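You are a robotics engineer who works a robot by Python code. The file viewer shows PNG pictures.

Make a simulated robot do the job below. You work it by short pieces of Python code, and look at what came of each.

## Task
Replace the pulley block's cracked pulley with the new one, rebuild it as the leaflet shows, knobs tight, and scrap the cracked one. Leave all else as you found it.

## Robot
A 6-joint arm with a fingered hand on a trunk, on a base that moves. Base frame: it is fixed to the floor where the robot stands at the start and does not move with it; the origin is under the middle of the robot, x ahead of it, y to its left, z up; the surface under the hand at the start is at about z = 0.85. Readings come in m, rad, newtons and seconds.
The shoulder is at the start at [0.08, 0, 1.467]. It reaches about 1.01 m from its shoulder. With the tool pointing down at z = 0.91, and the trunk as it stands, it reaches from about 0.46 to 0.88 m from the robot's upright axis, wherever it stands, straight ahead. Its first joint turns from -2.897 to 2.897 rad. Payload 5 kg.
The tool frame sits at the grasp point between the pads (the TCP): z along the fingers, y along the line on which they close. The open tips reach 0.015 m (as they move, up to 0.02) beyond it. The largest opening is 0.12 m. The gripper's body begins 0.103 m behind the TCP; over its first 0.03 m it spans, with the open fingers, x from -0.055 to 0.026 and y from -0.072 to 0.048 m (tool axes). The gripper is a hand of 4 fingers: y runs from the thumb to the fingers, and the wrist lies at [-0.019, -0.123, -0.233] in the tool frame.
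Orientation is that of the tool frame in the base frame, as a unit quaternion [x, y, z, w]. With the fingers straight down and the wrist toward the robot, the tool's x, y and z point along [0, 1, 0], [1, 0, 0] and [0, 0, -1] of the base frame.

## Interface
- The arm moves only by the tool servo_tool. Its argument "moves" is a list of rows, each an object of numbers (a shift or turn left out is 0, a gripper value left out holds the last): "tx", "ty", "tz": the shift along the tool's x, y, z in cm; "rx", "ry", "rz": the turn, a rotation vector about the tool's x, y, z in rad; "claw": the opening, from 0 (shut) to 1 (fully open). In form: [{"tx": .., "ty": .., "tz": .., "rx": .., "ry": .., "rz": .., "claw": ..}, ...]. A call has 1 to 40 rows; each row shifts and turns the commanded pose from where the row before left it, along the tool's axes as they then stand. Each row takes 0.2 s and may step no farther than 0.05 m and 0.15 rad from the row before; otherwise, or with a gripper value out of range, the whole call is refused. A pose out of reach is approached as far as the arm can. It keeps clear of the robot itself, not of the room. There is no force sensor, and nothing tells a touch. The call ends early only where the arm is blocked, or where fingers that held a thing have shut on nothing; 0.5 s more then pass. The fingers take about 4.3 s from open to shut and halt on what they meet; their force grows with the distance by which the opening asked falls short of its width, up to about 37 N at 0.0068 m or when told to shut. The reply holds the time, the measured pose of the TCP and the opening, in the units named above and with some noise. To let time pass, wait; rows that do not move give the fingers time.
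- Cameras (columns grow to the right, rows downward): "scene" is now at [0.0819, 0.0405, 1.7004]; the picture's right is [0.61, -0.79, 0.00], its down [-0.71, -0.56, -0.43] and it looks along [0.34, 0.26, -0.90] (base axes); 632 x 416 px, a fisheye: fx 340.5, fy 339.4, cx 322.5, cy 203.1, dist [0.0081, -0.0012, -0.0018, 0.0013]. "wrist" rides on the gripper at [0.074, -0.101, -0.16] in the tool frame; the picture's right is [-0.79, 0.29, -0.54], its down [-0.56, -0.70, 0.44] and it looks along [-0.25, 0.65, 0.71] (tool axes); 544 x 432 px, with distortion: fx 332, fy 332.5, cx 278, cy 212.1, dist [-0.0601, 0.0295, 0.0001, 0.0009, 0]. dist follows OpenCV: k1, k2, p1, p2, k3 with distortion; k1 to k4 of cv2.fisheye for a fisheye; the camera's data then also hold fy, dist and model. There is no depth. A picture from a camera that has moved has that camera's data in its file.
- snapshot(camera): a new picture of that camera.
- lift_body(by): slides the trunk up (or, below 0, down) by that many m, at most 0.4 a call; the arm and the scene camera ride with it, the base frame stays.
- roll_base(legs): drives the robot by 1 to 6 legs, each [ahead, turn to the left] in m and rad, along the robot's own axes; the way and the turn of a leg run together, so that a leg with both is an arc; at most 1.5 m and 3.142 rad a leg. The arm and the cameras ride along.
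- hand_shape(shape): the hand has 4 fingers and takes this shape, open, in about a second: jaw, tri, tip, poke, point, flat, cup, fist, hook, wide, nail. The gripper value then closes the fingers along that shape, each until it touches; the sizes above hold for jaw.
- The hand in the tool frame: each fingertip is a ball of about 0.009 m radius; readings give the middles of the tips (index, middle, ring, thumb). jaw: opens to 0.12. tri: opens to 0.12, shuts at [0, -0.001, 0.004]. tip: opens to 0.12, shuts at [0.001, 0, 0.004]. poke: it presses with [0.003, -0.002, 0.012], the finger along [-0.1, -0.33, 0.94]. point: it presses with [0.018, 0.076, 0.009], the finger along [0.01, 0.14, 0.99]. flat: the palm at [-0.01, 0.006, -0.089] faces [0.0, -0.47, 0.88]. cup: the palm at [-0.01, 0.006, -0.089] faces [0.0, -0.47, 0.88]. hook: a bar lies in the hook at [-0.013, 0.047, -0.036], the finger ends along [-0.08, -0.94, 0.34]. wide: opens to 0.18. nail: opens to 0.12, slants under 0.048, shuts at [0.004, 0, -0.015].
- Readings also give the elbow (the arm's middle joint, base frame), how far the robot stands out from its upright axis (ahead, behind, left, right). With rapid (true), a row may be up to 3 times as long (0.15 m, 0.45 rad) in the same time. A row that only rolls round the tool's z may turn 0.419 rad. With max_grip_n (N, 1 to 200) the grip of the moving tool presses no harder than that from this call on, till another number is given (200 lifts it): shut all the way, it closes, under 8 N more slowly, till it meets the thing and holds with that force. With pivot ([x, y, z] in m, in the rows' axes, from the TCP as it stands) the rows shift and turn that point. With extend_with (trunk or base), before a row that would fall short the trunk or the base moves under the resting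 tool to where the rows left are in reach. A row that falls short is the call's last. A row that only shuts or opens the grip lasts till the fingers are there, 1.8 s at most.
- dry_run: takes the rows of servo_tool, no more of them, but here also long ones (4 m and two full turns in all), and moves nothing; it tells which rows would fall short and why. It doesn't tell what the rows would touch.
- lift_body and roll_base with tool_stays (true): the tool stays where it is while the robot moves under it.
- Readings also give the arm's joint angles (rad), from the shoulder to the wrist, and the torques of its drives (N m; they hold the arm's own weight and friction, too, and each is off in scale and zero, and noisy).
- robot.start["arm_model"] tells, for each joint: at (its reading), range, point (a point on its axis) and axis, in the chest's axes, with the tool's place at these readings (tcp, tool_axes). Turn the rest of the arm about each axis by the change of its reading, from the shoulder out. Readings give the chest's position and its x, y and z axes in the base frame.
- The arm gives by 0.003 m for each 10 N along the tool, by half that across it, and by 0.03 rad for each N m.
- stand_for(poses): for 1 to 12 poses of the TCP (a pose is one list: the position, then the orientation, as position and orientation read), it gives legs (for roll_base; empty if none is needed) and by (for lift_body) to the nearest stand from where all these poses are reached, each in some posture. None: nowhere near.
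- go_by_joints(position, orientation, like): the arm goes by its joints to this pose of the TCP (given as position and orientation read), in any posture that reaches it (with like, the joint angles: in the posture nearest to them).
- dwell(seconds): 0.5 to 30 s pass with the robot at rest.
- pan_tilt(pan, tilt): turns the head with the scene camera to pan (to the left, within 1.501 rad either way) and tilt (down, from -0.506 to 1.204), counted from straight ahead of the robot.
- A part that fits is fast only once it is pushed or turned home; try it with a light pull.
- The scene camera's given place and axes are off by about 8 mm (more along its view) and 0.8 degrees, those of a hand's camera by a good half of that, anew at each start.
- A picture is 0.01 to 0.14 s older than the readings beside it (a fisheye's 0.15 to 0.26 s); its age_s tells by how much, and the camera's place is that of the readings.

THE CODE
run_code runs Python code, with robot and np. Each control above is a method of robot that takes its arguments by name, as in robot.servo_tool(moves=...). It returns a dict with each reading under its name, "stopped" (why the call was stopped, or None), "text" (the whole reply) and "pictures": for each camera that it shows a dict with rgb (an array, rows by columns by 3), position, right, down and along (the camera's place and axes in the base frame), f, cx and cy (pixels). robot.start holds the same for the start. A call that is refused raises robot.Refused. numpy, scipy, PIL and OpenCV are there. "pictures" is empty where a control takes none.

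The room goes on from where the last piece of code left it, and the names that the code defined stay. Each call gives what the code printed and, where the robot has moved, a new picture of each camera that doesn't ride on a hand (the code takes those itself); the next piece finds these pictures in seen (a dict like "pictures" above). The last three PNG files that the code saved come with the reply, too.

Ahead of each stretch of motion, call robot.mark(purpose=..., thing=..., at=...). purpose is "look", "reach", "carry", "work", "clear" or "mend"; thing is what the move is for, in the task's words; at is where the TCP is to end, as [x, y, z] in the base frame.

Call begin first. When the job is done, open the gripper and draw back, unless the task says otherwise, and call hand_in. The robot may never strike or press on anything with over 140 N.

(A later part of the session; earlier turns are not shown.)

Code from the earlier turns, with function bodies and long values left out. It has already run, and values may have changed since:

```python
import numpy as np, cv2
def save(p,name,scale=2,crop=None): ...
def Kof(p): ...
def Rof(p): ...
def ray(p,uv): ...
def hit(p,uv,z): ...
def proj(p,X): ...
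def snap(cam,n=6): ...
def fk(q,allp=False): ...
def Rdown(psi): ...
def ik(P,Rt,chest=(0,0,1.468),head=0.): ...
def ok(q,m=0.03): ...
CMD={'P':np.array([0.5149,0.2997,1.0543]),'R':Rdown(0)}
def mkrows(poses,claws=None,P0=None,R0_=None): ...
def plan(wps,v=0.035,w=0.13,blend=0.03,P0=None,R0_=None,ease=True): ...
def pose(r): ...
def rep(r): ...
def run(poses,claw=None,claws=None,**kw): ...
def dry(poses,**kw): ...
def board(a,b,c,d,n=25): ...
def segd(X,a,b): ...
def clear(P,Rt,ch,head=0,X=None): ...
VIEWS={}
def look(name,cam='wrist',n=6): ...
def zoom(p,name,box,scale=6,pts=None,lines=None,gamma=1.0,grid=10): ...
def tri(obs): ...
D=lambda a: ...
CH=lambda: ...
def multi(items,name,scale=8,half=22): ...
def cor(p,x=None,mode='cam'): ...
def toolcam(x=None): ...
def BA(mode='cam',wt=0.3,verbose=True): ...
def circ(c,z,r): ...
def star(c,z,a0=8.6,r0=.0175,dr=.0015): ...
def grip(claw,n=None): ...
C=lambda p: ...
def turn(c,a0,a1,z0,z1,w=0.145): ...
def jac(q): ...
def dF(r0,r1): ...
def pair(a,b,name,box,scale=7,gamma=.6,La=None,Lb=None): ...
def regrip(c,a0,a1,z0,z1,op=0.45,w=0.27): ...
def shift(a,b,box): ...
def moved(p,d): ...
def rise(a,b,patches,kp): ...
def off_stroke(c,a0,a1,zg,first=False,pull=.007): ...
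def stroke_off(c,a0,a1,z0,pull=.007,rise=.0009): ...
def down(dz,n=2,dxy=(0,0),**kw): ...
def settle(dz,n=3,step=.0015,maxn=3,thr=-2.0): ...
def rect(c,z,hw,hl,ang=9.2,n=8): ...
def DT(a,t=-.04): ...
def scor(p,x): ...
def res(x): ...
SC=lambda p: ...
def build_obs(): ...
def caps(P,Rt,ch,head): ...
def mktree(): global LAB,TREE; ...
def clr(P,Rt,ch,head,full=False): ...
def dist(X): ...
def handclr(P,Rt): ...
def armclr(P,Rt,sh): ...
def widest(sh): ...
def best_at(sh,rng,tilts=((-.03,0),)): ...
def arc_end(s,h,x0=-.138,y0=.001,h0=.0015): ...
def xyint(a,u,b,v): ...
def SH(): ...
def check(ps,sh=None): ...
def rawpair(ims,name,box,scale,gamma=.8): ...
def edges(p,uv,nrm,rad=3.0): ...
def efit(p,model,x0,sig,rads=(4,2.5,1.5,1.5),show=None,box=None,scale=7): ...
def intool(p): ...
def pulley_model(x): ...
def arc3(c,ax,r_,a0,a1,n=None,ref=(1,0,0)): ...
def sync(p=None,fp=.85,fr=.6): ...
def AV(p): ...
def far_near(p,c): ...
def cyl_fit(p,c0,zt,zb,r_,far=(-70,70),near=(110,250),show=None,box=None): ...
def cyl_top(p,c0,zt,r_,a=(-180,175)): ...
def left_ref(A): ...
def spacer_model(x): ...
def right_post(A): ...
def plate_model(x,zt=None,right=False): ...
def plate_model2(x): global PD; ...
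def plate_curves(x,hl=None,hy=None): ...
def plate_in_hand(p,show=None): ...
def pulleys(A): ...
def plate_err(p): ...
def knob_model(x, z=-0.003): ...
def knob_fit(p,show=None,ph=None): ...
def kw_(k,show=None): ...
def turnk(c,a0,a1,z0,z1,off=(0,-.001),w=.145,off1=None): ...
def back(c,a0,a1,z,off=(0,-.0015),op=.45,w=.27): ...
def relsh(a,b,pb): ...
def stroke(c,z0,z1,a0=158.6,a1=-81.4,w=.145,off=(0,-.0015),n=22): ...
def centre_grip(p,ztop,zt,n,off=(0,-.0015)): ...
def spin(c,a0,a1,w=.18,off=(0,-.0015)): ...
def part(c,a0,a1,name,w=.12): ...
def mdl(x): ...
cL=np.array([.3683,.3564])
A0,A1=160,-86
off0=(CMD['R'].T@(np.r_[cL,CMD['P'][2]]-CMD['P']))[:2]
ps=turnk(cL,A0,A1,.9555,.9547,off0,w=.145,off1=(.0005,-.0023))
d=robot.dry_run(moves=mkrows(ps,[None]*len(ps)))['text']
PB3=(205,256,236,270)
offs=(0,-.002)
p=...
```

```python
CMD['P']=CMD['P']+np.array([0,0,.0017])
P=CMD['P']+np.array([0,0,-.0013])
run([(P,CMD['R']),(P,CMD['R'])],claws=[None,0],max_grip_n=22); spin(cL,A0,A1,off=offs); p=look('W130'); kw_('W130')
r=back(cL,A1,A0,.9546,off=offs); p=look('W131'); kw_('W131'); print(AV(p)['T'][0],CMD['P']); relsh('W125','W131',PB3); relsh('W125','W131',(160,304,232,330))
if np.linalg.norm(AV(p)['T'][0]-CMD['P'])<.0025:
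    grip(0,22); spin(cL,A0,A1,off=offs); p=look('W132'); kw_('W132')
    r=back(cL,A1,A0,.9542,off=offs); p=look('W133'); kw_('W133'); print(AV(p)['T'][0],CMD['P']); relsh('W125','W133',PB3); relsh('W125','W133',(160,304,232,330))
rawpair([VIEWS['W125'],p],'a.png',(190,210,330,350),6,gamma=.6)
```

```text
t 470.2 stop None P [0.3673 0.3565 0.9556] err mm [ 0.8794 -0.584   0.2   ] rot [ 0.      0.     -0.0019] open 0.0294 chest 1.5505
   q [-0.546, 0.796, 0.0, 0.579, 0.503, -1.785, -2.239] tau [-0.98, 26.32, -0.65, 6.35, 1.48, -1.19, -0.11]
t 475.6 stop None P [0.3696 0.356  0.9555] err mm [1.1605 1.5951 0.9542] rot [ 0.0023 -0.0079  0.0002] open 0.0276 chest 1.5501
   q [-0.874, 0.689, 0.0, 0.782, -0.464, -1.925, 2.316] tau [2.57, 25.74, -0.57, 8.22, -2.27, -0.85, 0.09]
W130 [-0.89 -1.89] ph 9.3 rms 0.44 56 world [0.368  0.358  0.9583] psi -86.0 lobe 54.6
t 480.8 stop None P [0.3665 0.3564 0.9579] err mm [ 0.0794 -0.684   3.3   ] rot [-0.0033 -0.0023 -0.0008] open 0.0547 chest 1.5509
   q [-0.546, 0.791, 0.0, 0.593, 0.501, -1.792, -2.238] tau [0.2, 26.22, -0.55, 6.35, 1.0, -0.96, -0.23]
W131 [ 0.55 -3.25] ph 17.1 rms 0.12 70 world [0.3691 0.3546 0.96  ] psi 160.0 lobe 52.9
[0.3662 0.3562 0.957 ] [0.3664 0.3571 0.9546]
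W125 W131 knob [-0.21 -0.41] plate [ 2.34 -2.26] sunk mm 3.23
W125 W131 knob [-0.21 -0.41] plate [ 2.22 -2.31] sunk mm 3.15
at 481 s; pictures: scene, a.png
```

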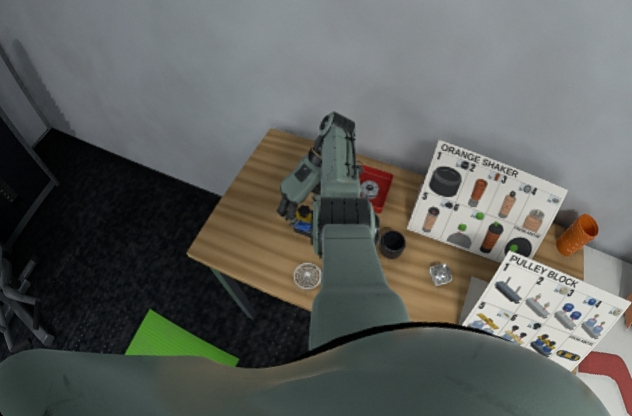

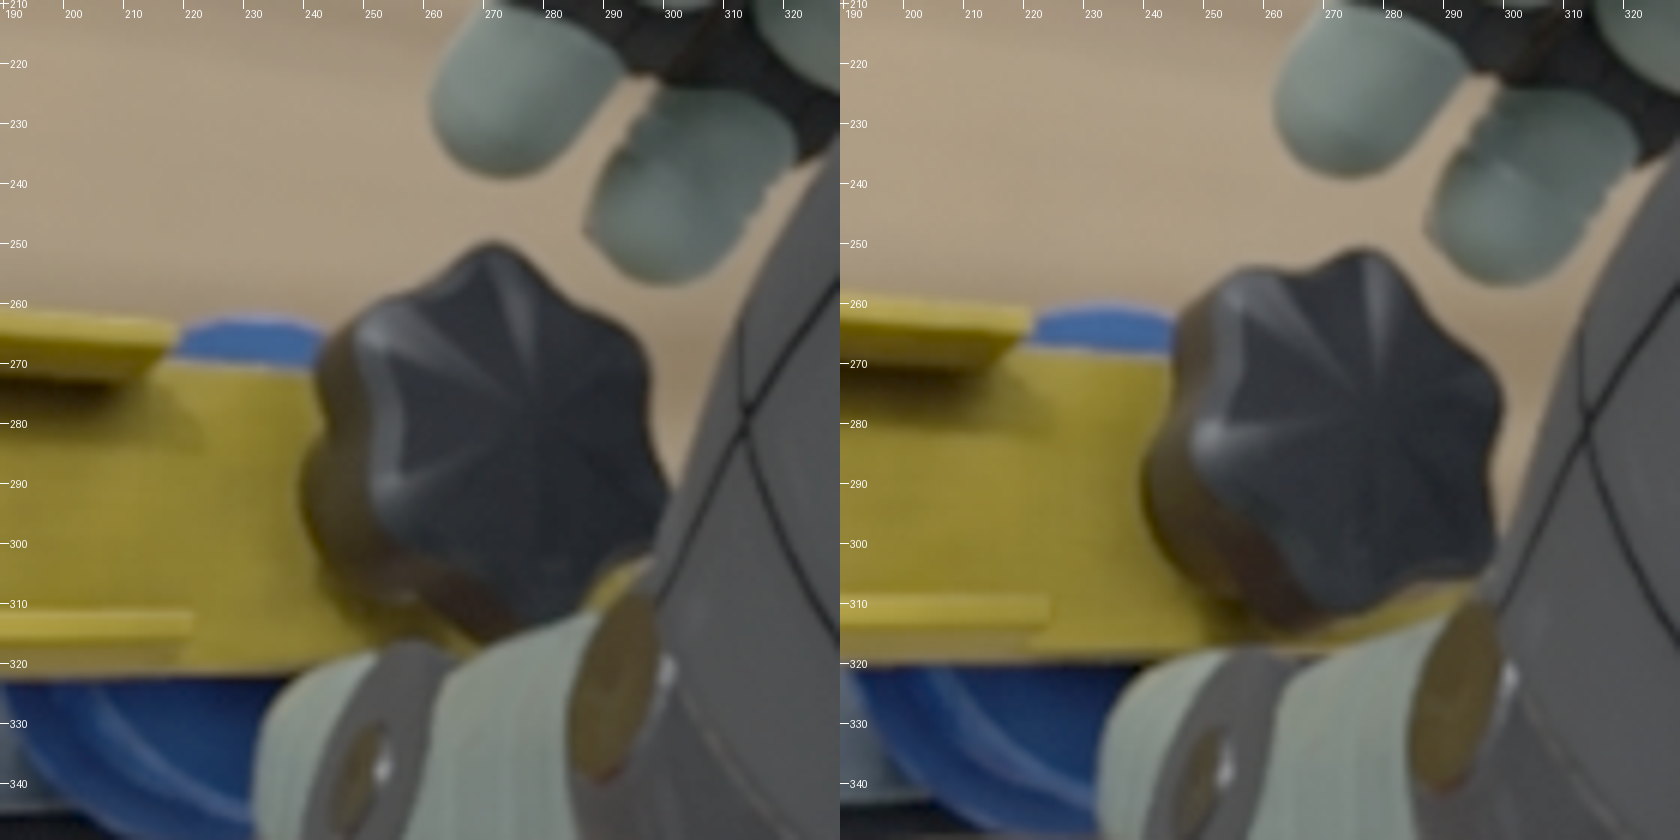

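```python
CMD['P']=CMD['P']+np.array([0,0,.0018])
P=CMD['P']+np.array([0,0,-.0015])
run([(P,CMD['R']),(P,CMD['R'])],claws=[None,0],max_grip_n=22); cL=np.array([.3685,.3568]); spin(cL,A0,A1,off=offs); p=look('W132'); kw_('W132')
r=back(cL,A1,A0,.9533,off=offs); p=look('W133'); kw_('W133'); print(AV(p)['T'][0],CMD['P']); relsh('W125','W133',PB3); relsh('W125','W133',(160,304,232,330))
rawpair([VIEWS['W125'],p],'a.png',(190,210,330,350),6,gamma=.6)
```

```text
t 483.1 stop None P [0.3681 0.3563 0.9547] err mm [ 1.6794 -0.784  -0.2   ] rot [-0.0044 -0.0007 -0.0063] open 0.0291 chest 1.5509
   q [-0.546, 0.799, 0.0, 0.569, 0.499, -1.78, -2.241] tau [0.23, 25.96, -0.61, 7.1, 1.08, -1.01, -0.2]
t 488.5 stop None P [0.3697 0.3548 0.9537] err mm [ 1.0605 -0.0049 -0.3458] rot [ 0.0024 -0.0119 -0.0058] open 0.0272 chest 1.5506
   q [-0.873, 0.689, 0.0, 0.778, -0.464, -1.918, 2.325] tau [2.3, 25.23, -0.96, 7.3, -1.84, -1.68, -0.16]
W132 [-1.69 -1.6 ] ph 16.0 rms 0.24 58 world [0.3677 0.3564 0.9565] psi -86.2 lobe 47.8
t 493.8 stop None P [0.3666 0.3553 0.9543] err mm [-0.0206 -2.184   1.    ] rot [-0.001  -0.0056 -0.0019] open 0.0545 chest 1.5495
   q [-0.546, 0.787, 0.0, 0.592, 0.499, -1.785, -2.238] tau [0.19, 26.22, -1.09, 7.08, 1.02, -0.87, -0.13]
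W133 [-0.   -1.86] ph 21.0 rms 0.11 70 world [0.3683 0.3547 0.957 ] psi 159.9 lobe 48.9
[0.3666 0.3553 0.954 ] [0.3666 0.3575 0.9533]
W125 W133 knob [ 1.23 -1.92] plate [ 4.35 -3.96] sunk mm 4.02
W125 W133 knob [ 1.23 -1.92] plate [ 3.76 -3.72] sunk mm 3.37
at 494 s; pictures: scene, a.png
```

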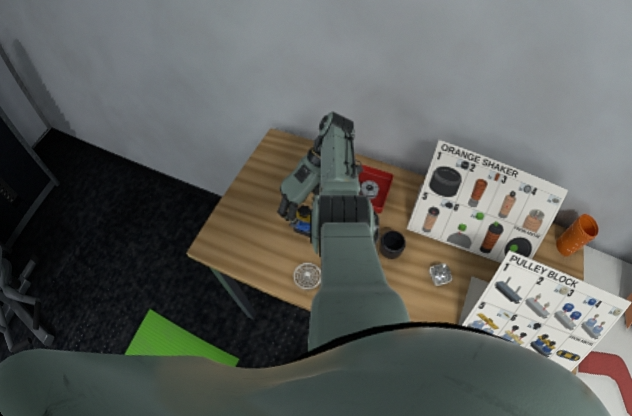

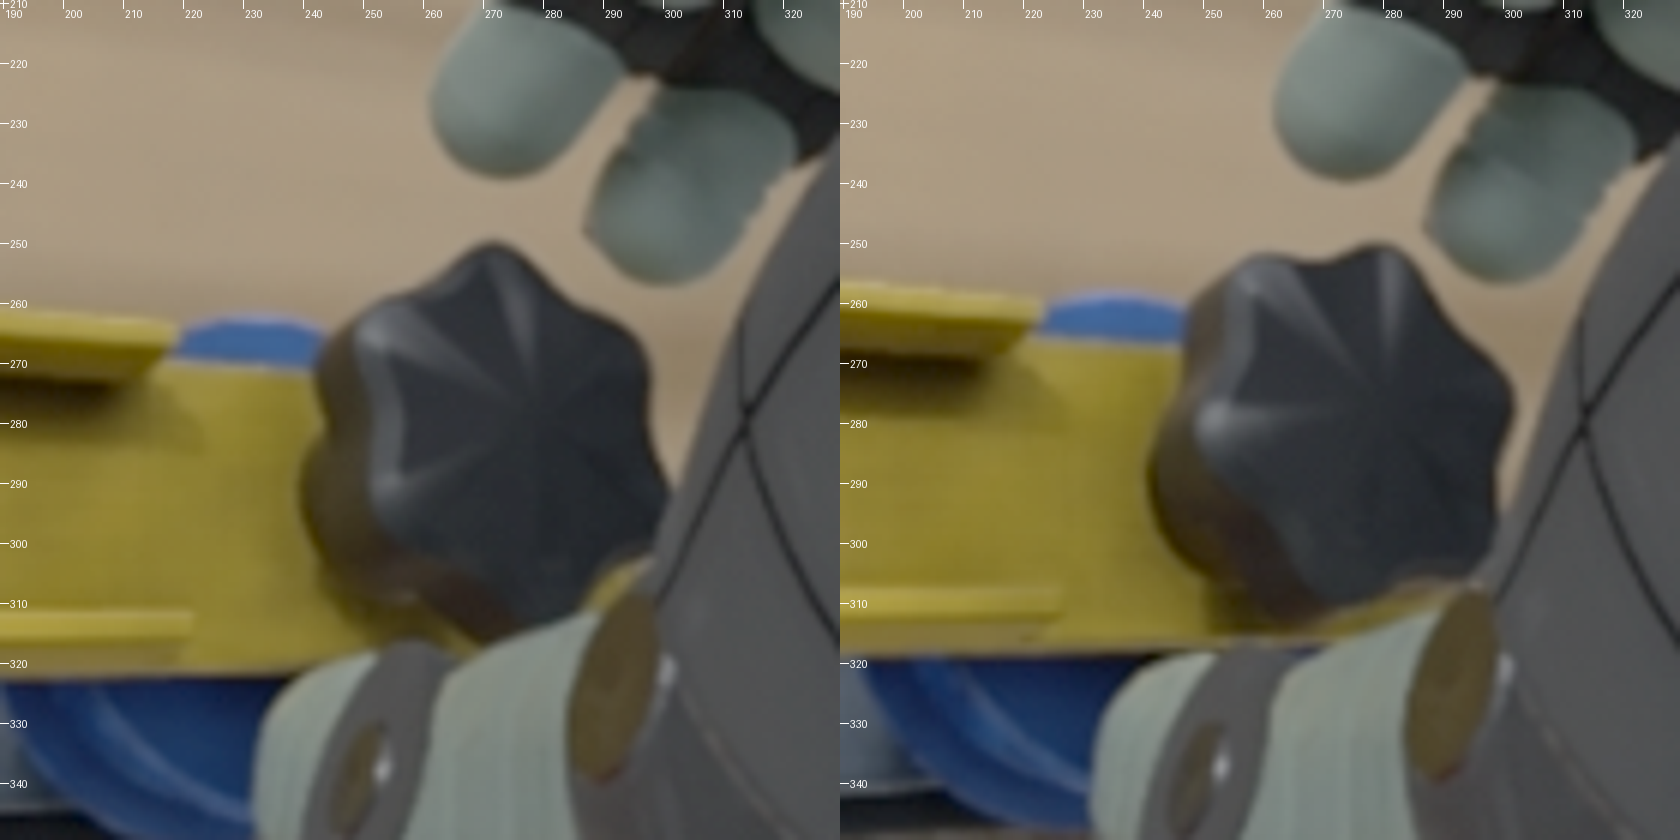

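```python
CMD['P']=CMD['P']+np.array([0,-.0014,.0005]); cL=np.array([.3683,.3562])
rg=grip(0,200)
p=look('W134'); ph0=np.degrees(kw_('W134')[0][2])%60
def part(c,a0,a1,name,w=.12,dz=0):
    z=CMD['P'][2]; off0=(CMD['R'].T@(np.r_[c,z]-CMD['P']))[:2]
    r=run(turnk(c,a0,a1,z,z+dz,off0,w=w,off1=off0+(np.array(offs)-off0)*min(1,abs(a0-a1)/180)))
    p=look(name); ph=np.degrees(kw_(name)[0][2])%60
    lag=(ph0-ph+30)%60-30; print('   lag',round(lag,1)); return lag,r
lag,r1=part(cL,160,-36,'W135',w=.145,dz=-.0004)
if abs(lag)<4:
    lag,r=part(cL,-36,-62,'W136',w=.06); print(dF(r1,r),r['fingertips'])
    rawpair([VIEWS['W135'],VIEWS['W136']],'a.png',(190,210,330,350),6,gamma=.6)
```

```text
t 495.7 stop None P [0.3665 0.355  0.9539] err mm [-0.1206 -1.084   0.1   ] rot [-0.0038 -0.0051 -0.0091] open 0.0253 chest 1.5495
   q [-0.545, 0.787, 0.0, 0.593, 0.499, -1.785, -2.234] tau [-0.62, 26.88, -0.83, 7.52, 1.81, -1.2, -0.15]
   tips [[0.0117, 0.0212, 0.0037], [-0.0107, 0.0223, 0.004], [-0.0328, -0.0087, -0.0719], [0.0005, -0.0235, 0.0028]]
W134 [-0.69 -0.3 ] ph 23.2 rms 0.33 65 world [0.367  0.3551 0.9566] psi 159.7 lobe 46.5
t 501.2 stop None P [0.3705 0.3583 0.9533] err mm [ 0.582   3.2756 -0.1   ] rot [ 0.0072 -0.0008 -0.0044] open 0.0237 chest 1.551
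   q [-0.915, 0.365, 0.0, 1.328, -0.644, -1.649, 1.482] tau [4.1, 19.36, -0.97, 9.18, -3.51, -0.7, -0.21]
W135 [-2.03 -1.4 ] ph 18.5 rms 0.34 51 world [0.3679 0.357  0.9562] psi -36.2 lobe 35.3
   lag 4.6
at 501 s; pictures: scene
```

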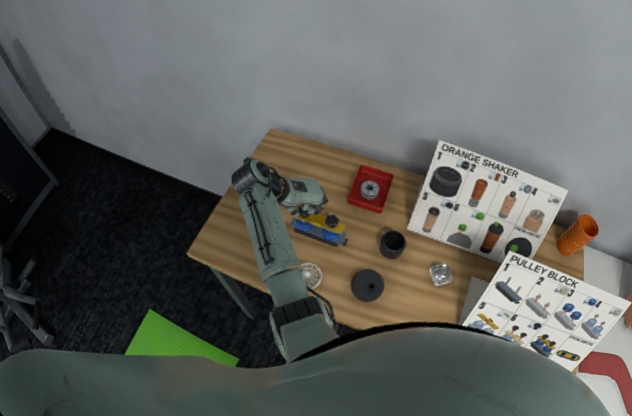

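```python
CMD['P']=CMD['P']+np.array([0,.0012,0])
def part2(a0,a1,name,dxy=(0,0),w=.055):
    c0=(CMD['P']+CMD['R']@np.r_[-.001,-.0015,0])[:2]; z=CMD['P'][2]
    ps=turnk(c0,a0,a1,z,z,(-.001,-.0015),w=w); n=len(ps)
    r=run([(P_+np.r_[dxy,0]*(i+1)/n,R_) for i,(P_,R_) in enumerate(ps)])
    p=look(name); ph=np.degrees(kw_(name,'b.png')[0][2])%60; print('   lag',round((21-ph+30)%60-30,1),r['fingertips']); return r
r=part2(-36,-62,'W136',dxy=(0,.001)); print(dF(r1,r))
rawpair([VIEWS['W135'],VIEWS['W136']],'a.png',(190,210,330,350),6,gamma=.6)
```

```text
t 503.6 stop None P [0.3696 0.3581 0.9537] err mm [-0.1039  1.6579  0.3   ] rot [ 0.0034 -0.0053  0.0042] open 0.0223 chest 1.551
   q [-0.911, 0.522, 0.0, 1.075, -0.607, -1.831, 1.899] tau [2.76, 22.23, -0.57, 6.98, -2.74, -1.77, 0.09]
W136 [-2.02 -1.58] ph 12.3 rms 0.38 55 world [0.3671 0.3588 0.9565] psi -61.8 lobe 15.9
   lag 8.7 [[0.0129, 0.018, 0.0041], [-0.0107, 0.0223, 0.004], [-0.0337, -0.0049, -0.0774], [-0.0014, -0.0249, 0.0033]]
[-4.82  1.37  2.87 -0.63]
at 504 s; pictures: scene, b.png, a.png
```

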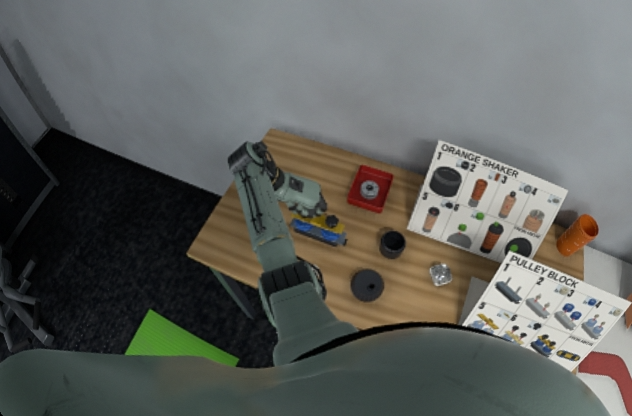

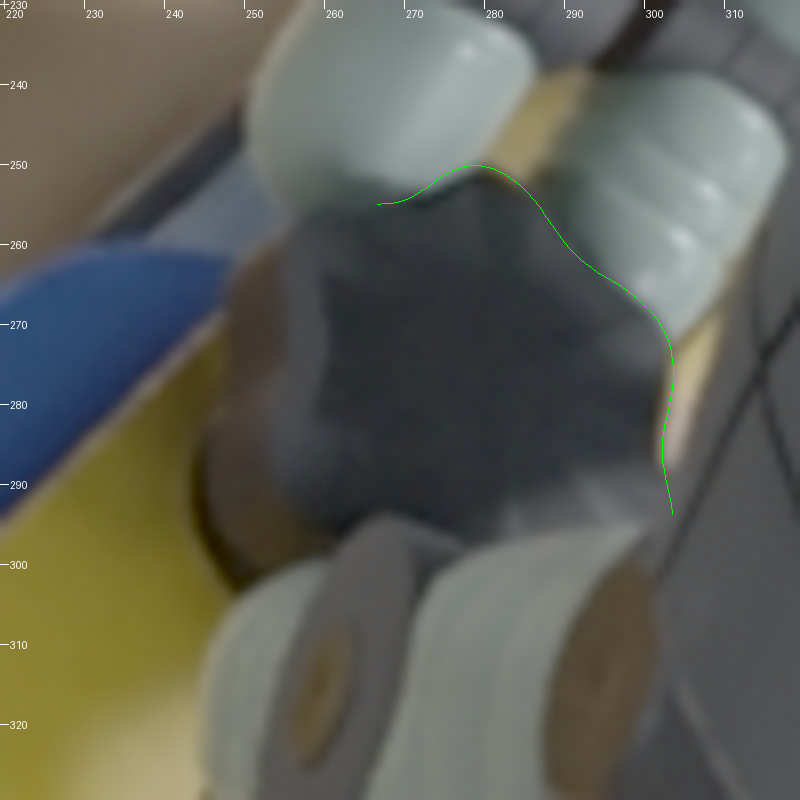

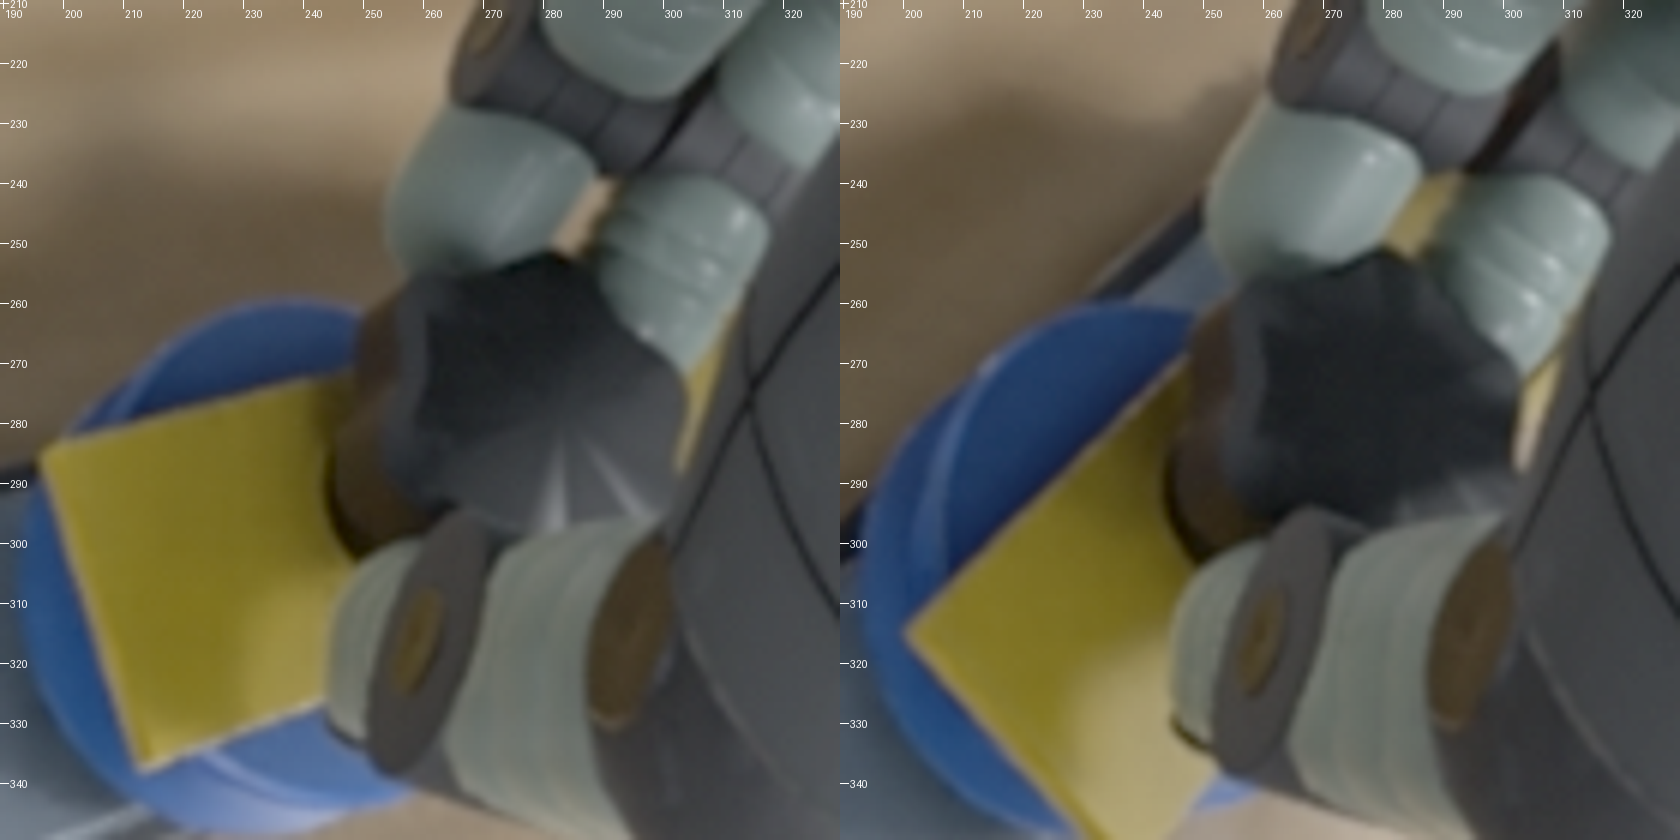

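```python
r=part2(-62,-74,'W137',dxy=(.0005,.0005),w=.05); print(dF(r1,r))
rawpair([VIEWS['W136'],VIEWS['W137']],'a.png',(190,210,330,350),6,gamma=.6)
```

```text
t 505.1 stop None P [0.3715 0.3572 0.953 ] err mm [ 1.5086  0.5692 -0.4   ] rot [ 0.009  -0.0068  0.0119] open 0.0218 chest 1.5518
   q [-0.894, 0.604, 0.0, 0.932, -0.548, -1.88, 2.098] tau [1.47, 23.83, -0.62, 7.48, -1.26, -2.25, 0.28]
W137 [-2.71 -2.35] ph 19.4 rms 0.45 53 world [0.3688 0.3588 0.9563] psi -73.6 lobe 57.1
   lag 1.6 [[0.0112, 0.0169, 0.0036], [-0.0099, 0.0232, 0.0048], [-0.0337, -0.0049, -0.0774], [-0.0038, -0.0254, 0.0025]]
[-9.07  5.07  4.9  -1.15]
at 505 s; pictures: scene, b.png, a.png
```

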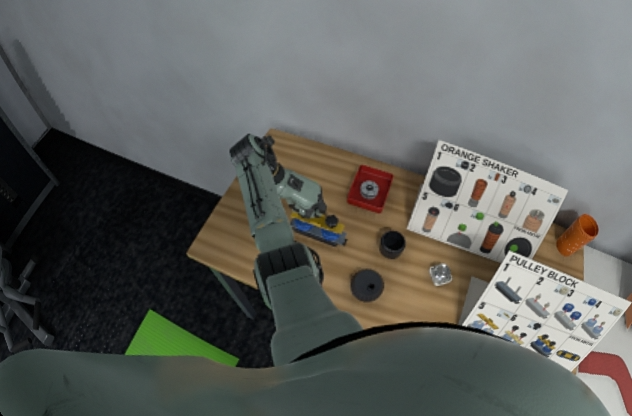

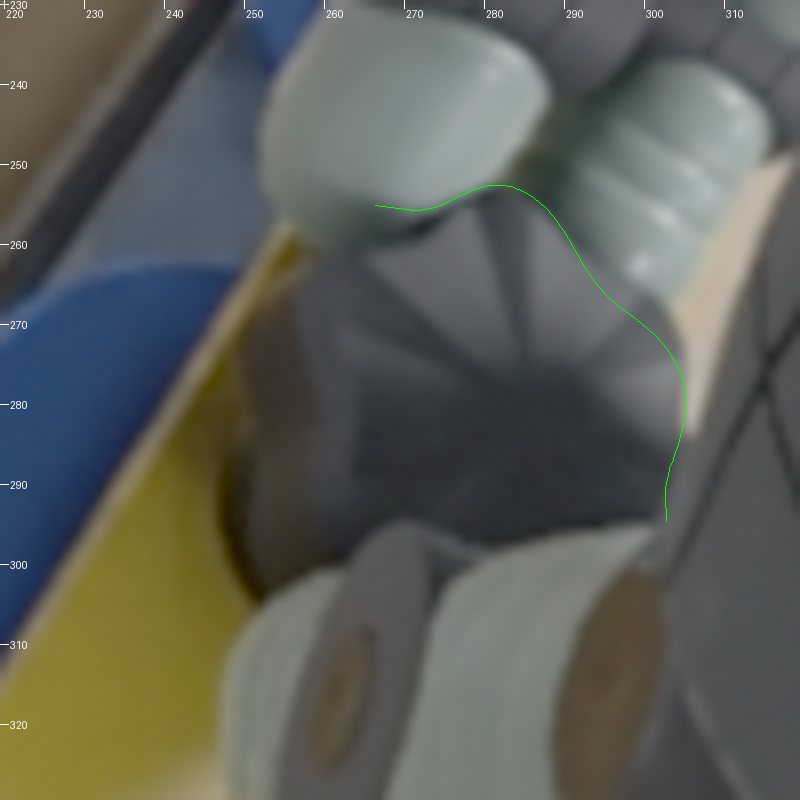

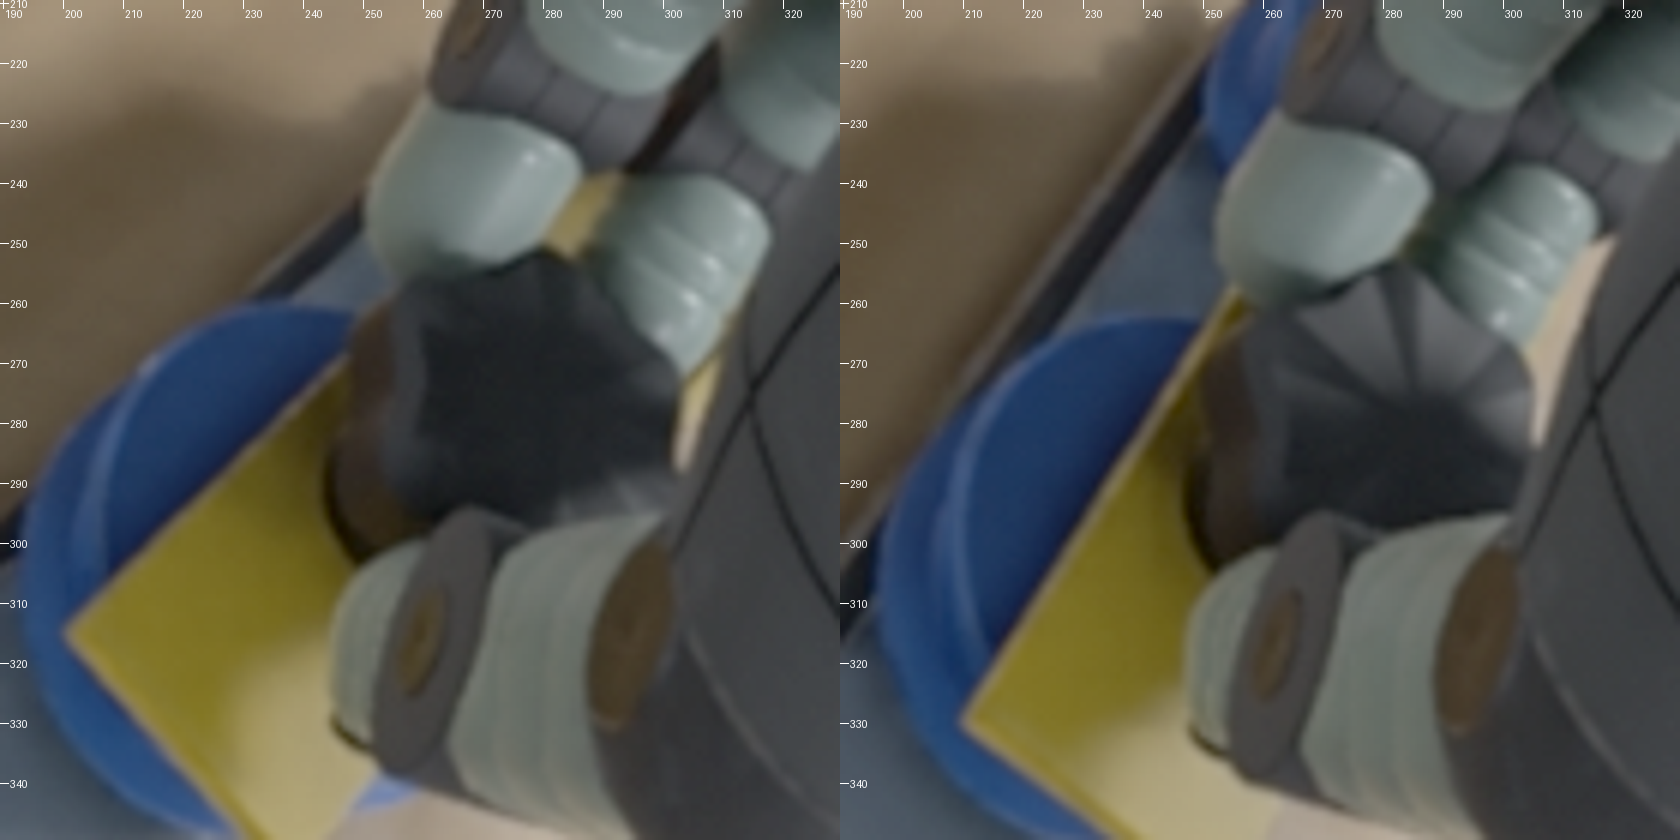

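```python
q=intool(VIEWS['W137']); c_=hit(q,(285,278),-.003)
for uv in [(282,258),(264,266.5),(302,271.5)]:
    d=hit(q,uv,-.003)-c_; ph=np.degrees(np.arctan2(d[1],d[0])); print(ph%60,(-73.6+90-ph)%60)
q=intool(VIEWS['W5']); c_=hit(q,(277.7,276.3),-.003)
for uv in [(274,254),(255,263.5)]:
    d=hit(q,uv,-.003)-c_; ph=np.degrees(np.arctan2(d[1],d[0])); print('W5',ph%60,(-81.5+90-ph)%60)
zoom(VIEWS['W137'],'a.png',(240,235,320,315),12,gamma=.5)
```

```text
0.8918594141795566 15.508140585820449
55.37742921601575 21.022570783984257
11.908912730087337 4.4910872699126685
W5 59.17197087175667 9.32802912824333
W5 56.237373635373714 12.262626364626284
at 505 s; pictures: a.png
```

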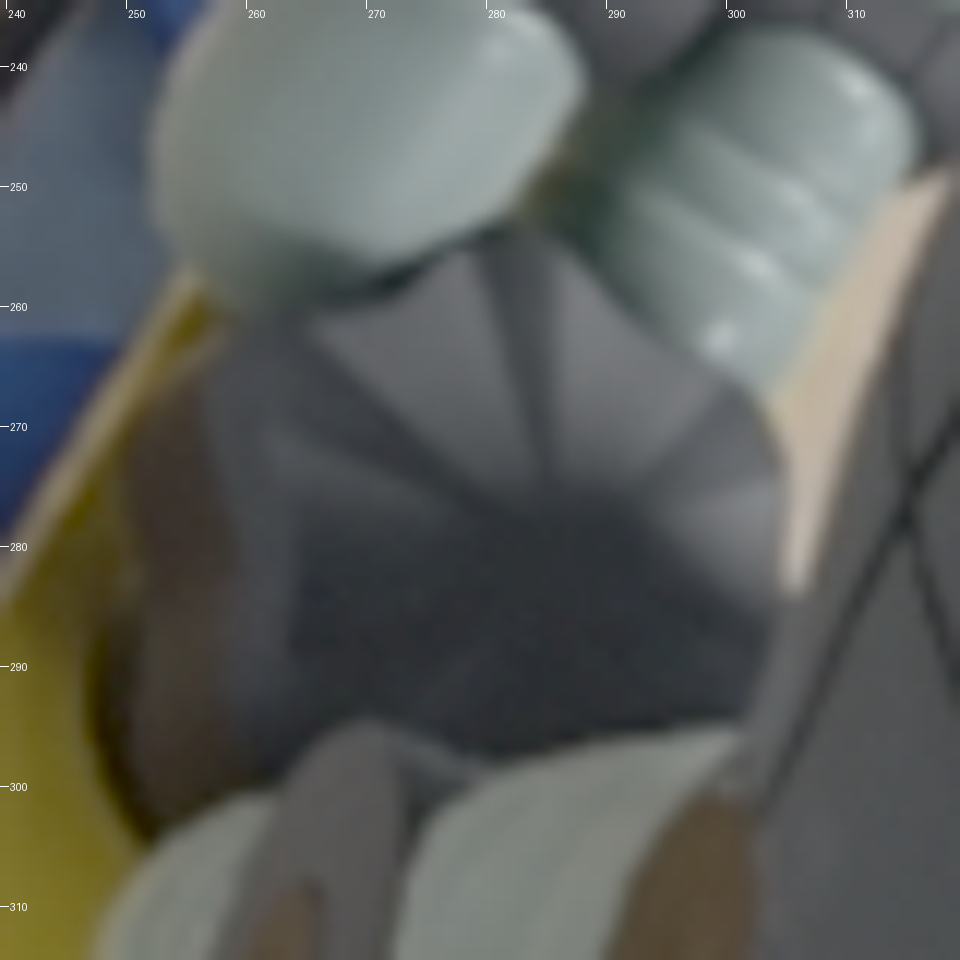

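```python
r=part2(-74,-78,'W138',w=.05); print(dF(r1,r)); rl=r
rawpair([VIEWS['W137'],VIEWS['W138']],'a.png',(240,235,320,315),10,gamma=.5)
```

```text
t 506.0 stop None P [0.3739 0.3584 0.9529] err mm [ 3.9933  1.8622 -0.5   ] rot [ 0.0062 -0.0014  0.017 ] open 0.0215 chest 1.5505
   q [-0.887, 0.639, 0.0, 0.873, -0.524, -1.89, 2.159] tau [0.68, 22.27, -0.6, 7.15, -0.94, -2.76, 0.25]
W138 [-2.88 -2.68] ph 19.6 rms 0.46 46 world [0.3702 0.3605 0.9556] psi -77.3 lobe 53.1
   lag 1.4 [[0.0115, 0.0163, 0.0032], [-0.0099, 0.0232, 0.0048], [-0.0337, -0.0049, -0.0774], [-0.0025, -0.0244, 0.0031]]
[-11.15   4.51   4.8   -1.22]
at 506 s; pictures: scene, b.png, a.png
```

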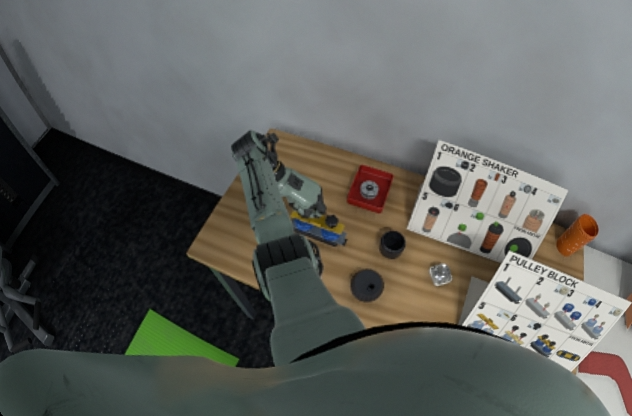

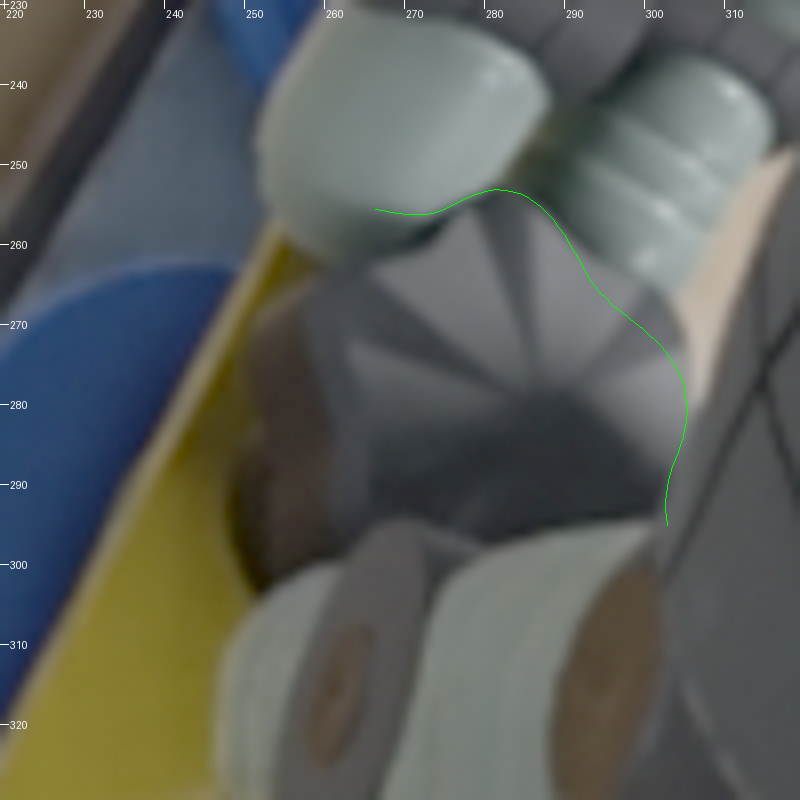

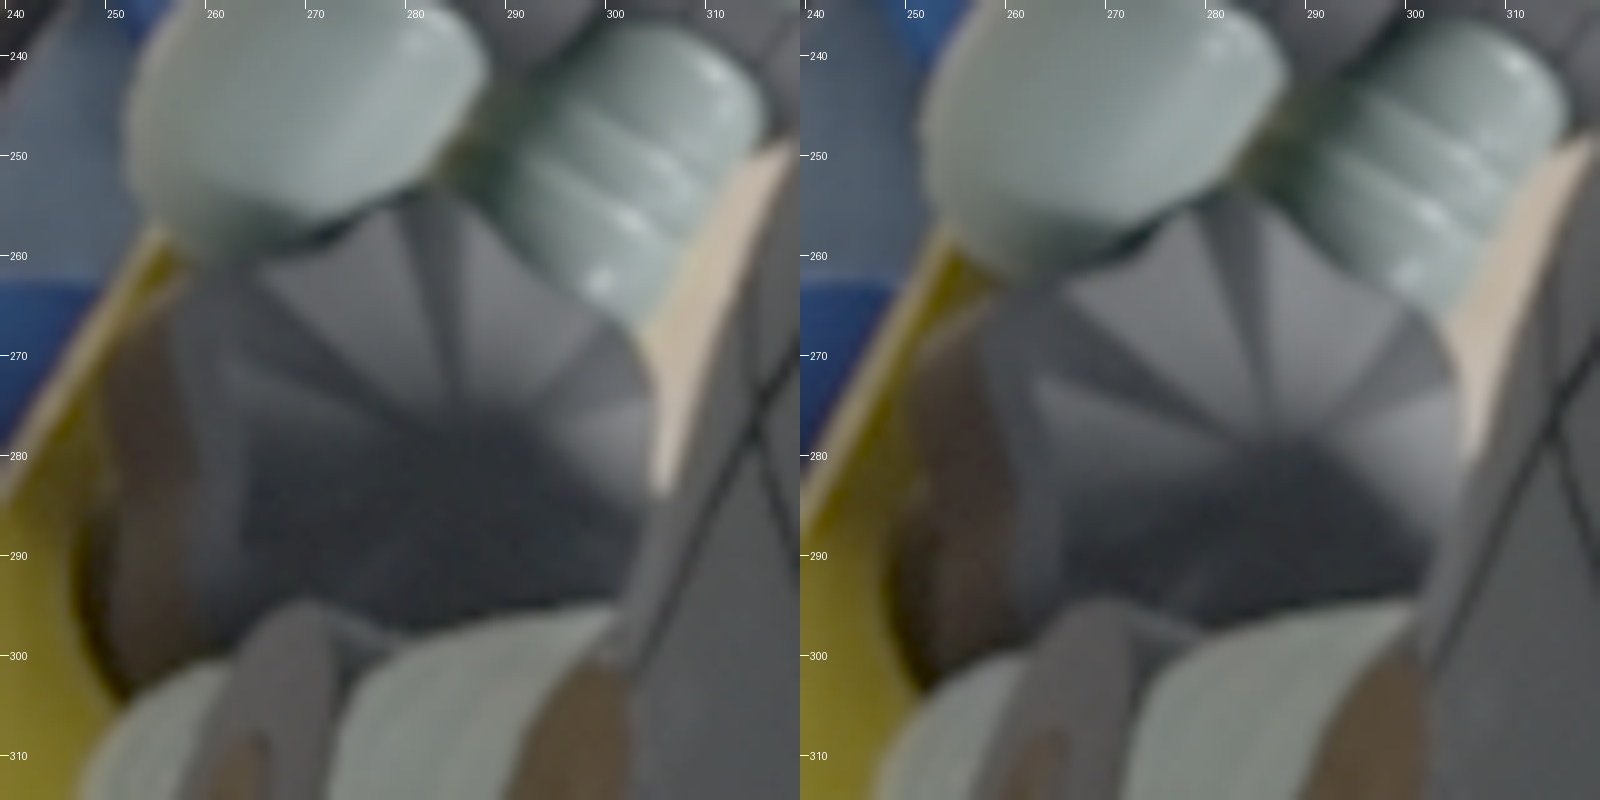

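```python
robot.mark(purpose="clear",thing="left knob",at=[0.34,0.46,1.03])
r=grip(.45); print(dF(r,rl))
p=look('W139'); kw_('W139','b.png'); kw_('W5')
rawpair([VIEWS['W5'],p],'a.png',(190,190,330,350),6,gamma=.6)
sync(p,fp=.7); P=CMD['P'].copy()
ps=plan([((P[0],P[1],.98),D(-76)),((P[0]-.005,P[1]+.02,1.02),D(-58)),((0.34,0.46,1.04),D(-35))],v=[.018,.03,.03],blend=.02)
print(robot.dry_run(moves=mkrows(ps,[None]*len(ps)))['text']); print(np.array([a for a,b in ps]))
```

```text
t 507.6 stop None P [0.371  0.3555 0.9554] err mm [ 1.0933 -1.0378  2.    ] rot [ 0.002   0.0002 -0.0071] open 0.0545 chest 1.5499
   q [-0.885, 0.642, 0.0, 0.866, -0.517, -1.904, 2.178] tau [0.21, 24.94, -0.62, 7.0, -1.11, -0.73, -0.25]
   tips [[0.0113, 0.0354, 0.0049], [-0.0113, 0.0369, 0.0051], [-0.0318, -0.009, -0.0654], [0.0004, -0.0378, 0.0036]]
[-4.83 -3.31  2.72 -0.82]
W139 [-1.1  -4.31] ph 57.9 rms 0.25 62 world [0.3693 0.3597 0.9583] psi -78.3 lobe 13.9
W5 [ 0.89 -2.01] ph 0.6 rms 0.25 69 world [0.369  0.3583 0.9557] psi -81.5 lobe 7.9
every row is in reach
fingertips at the last pose, as now bent (base frame): [[0.376, 0.447, 1.035], [0.364, 0.428, 1.035], [0.314, 0.438, 1.106], [0.309, 0.481, 1.036]]
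[[0.3708 0.3559 0.9636]
 [0.3702 0.3585 0.9826]
 [0.3686 0.3647 0.9976]
 [0.3662 0.374  1.0125]
 [0.3606 0.3929 1.024 ]
 [0.3524 0.4197 1.0304]
 [0.3441 0.4466 1.0368]
 [0.34   0.46   1.04  ]]
at 508 s; pictures: scene, b.png, a.png
```

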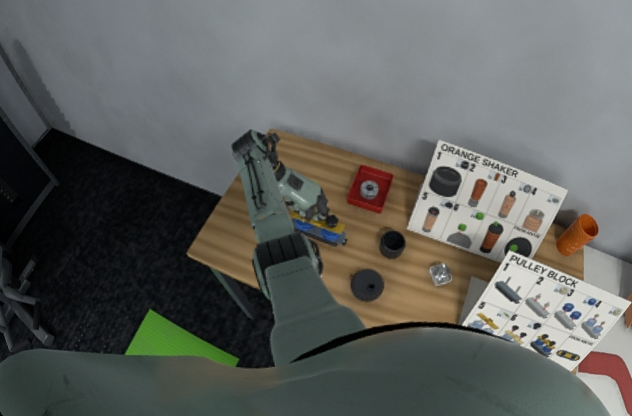

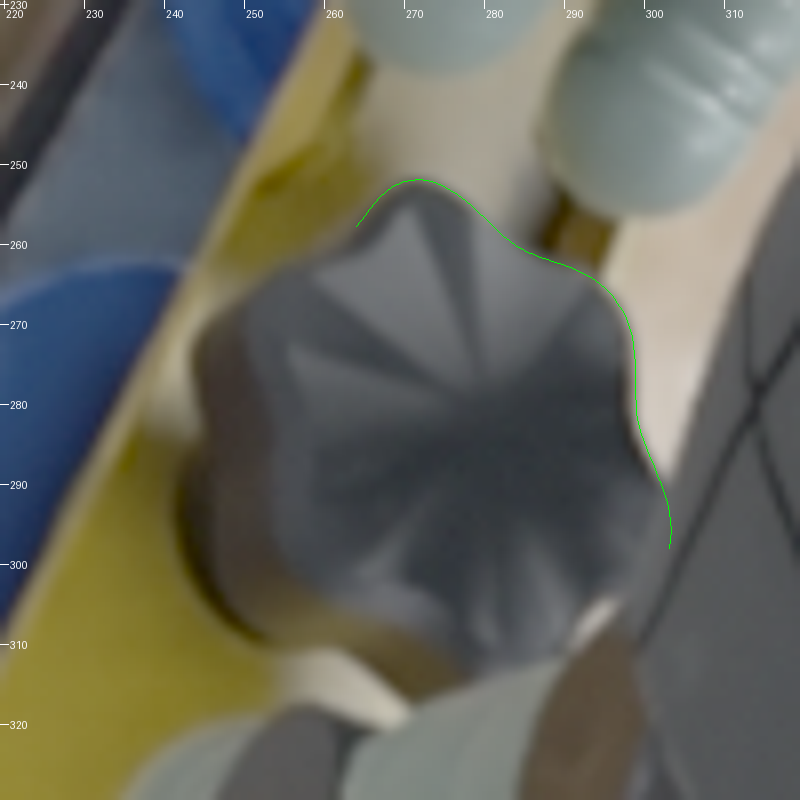

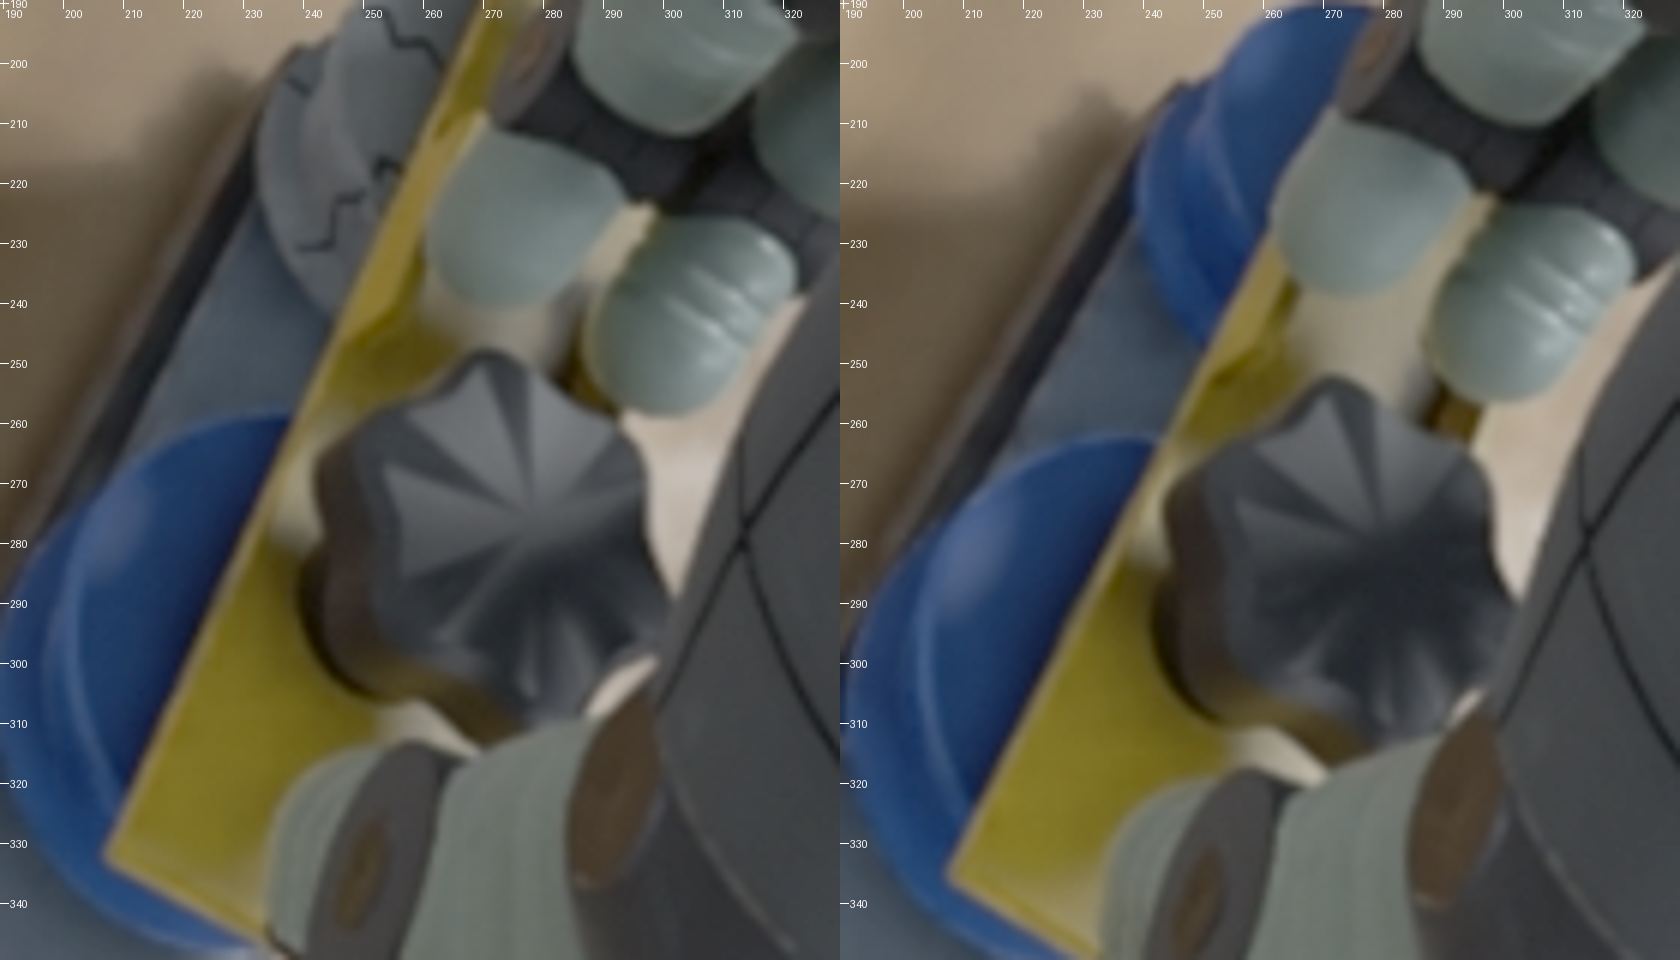

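```python
r=run(ps)
p=look('W140'); save(p,'a.png')
s=look('S140','scene'); zoom(s,'b.png',(270,130,632,380),4,gamma=.8)
print([k for k in VIEWS if not k.startswith('W')])
```

```text
t 509.8 stop None P [0.3407 0.4591 1.0398] err mm [ 0.7 -0.9 -0.2] rot [-0.0009  0.0018 -0.004 ] open 0.0546 chest 1.5499
   q [-1.061, 0.571, 0.0, 1.239, -0.668, -1.826, 1.504] tau [0.21, 23.4, -0.59, 8.4, -1.24, 0.3, -0.1]
['S2', 'S3', 'S4', 'S44', 'S62', 'S63', 'S0', 'S1', 'S64', 'S65', 'S66', 'S67', 'S68', 'S70', 'S95', 'S119', 'S140']
at 510 s; pictures: scene, a.png, b.png
```

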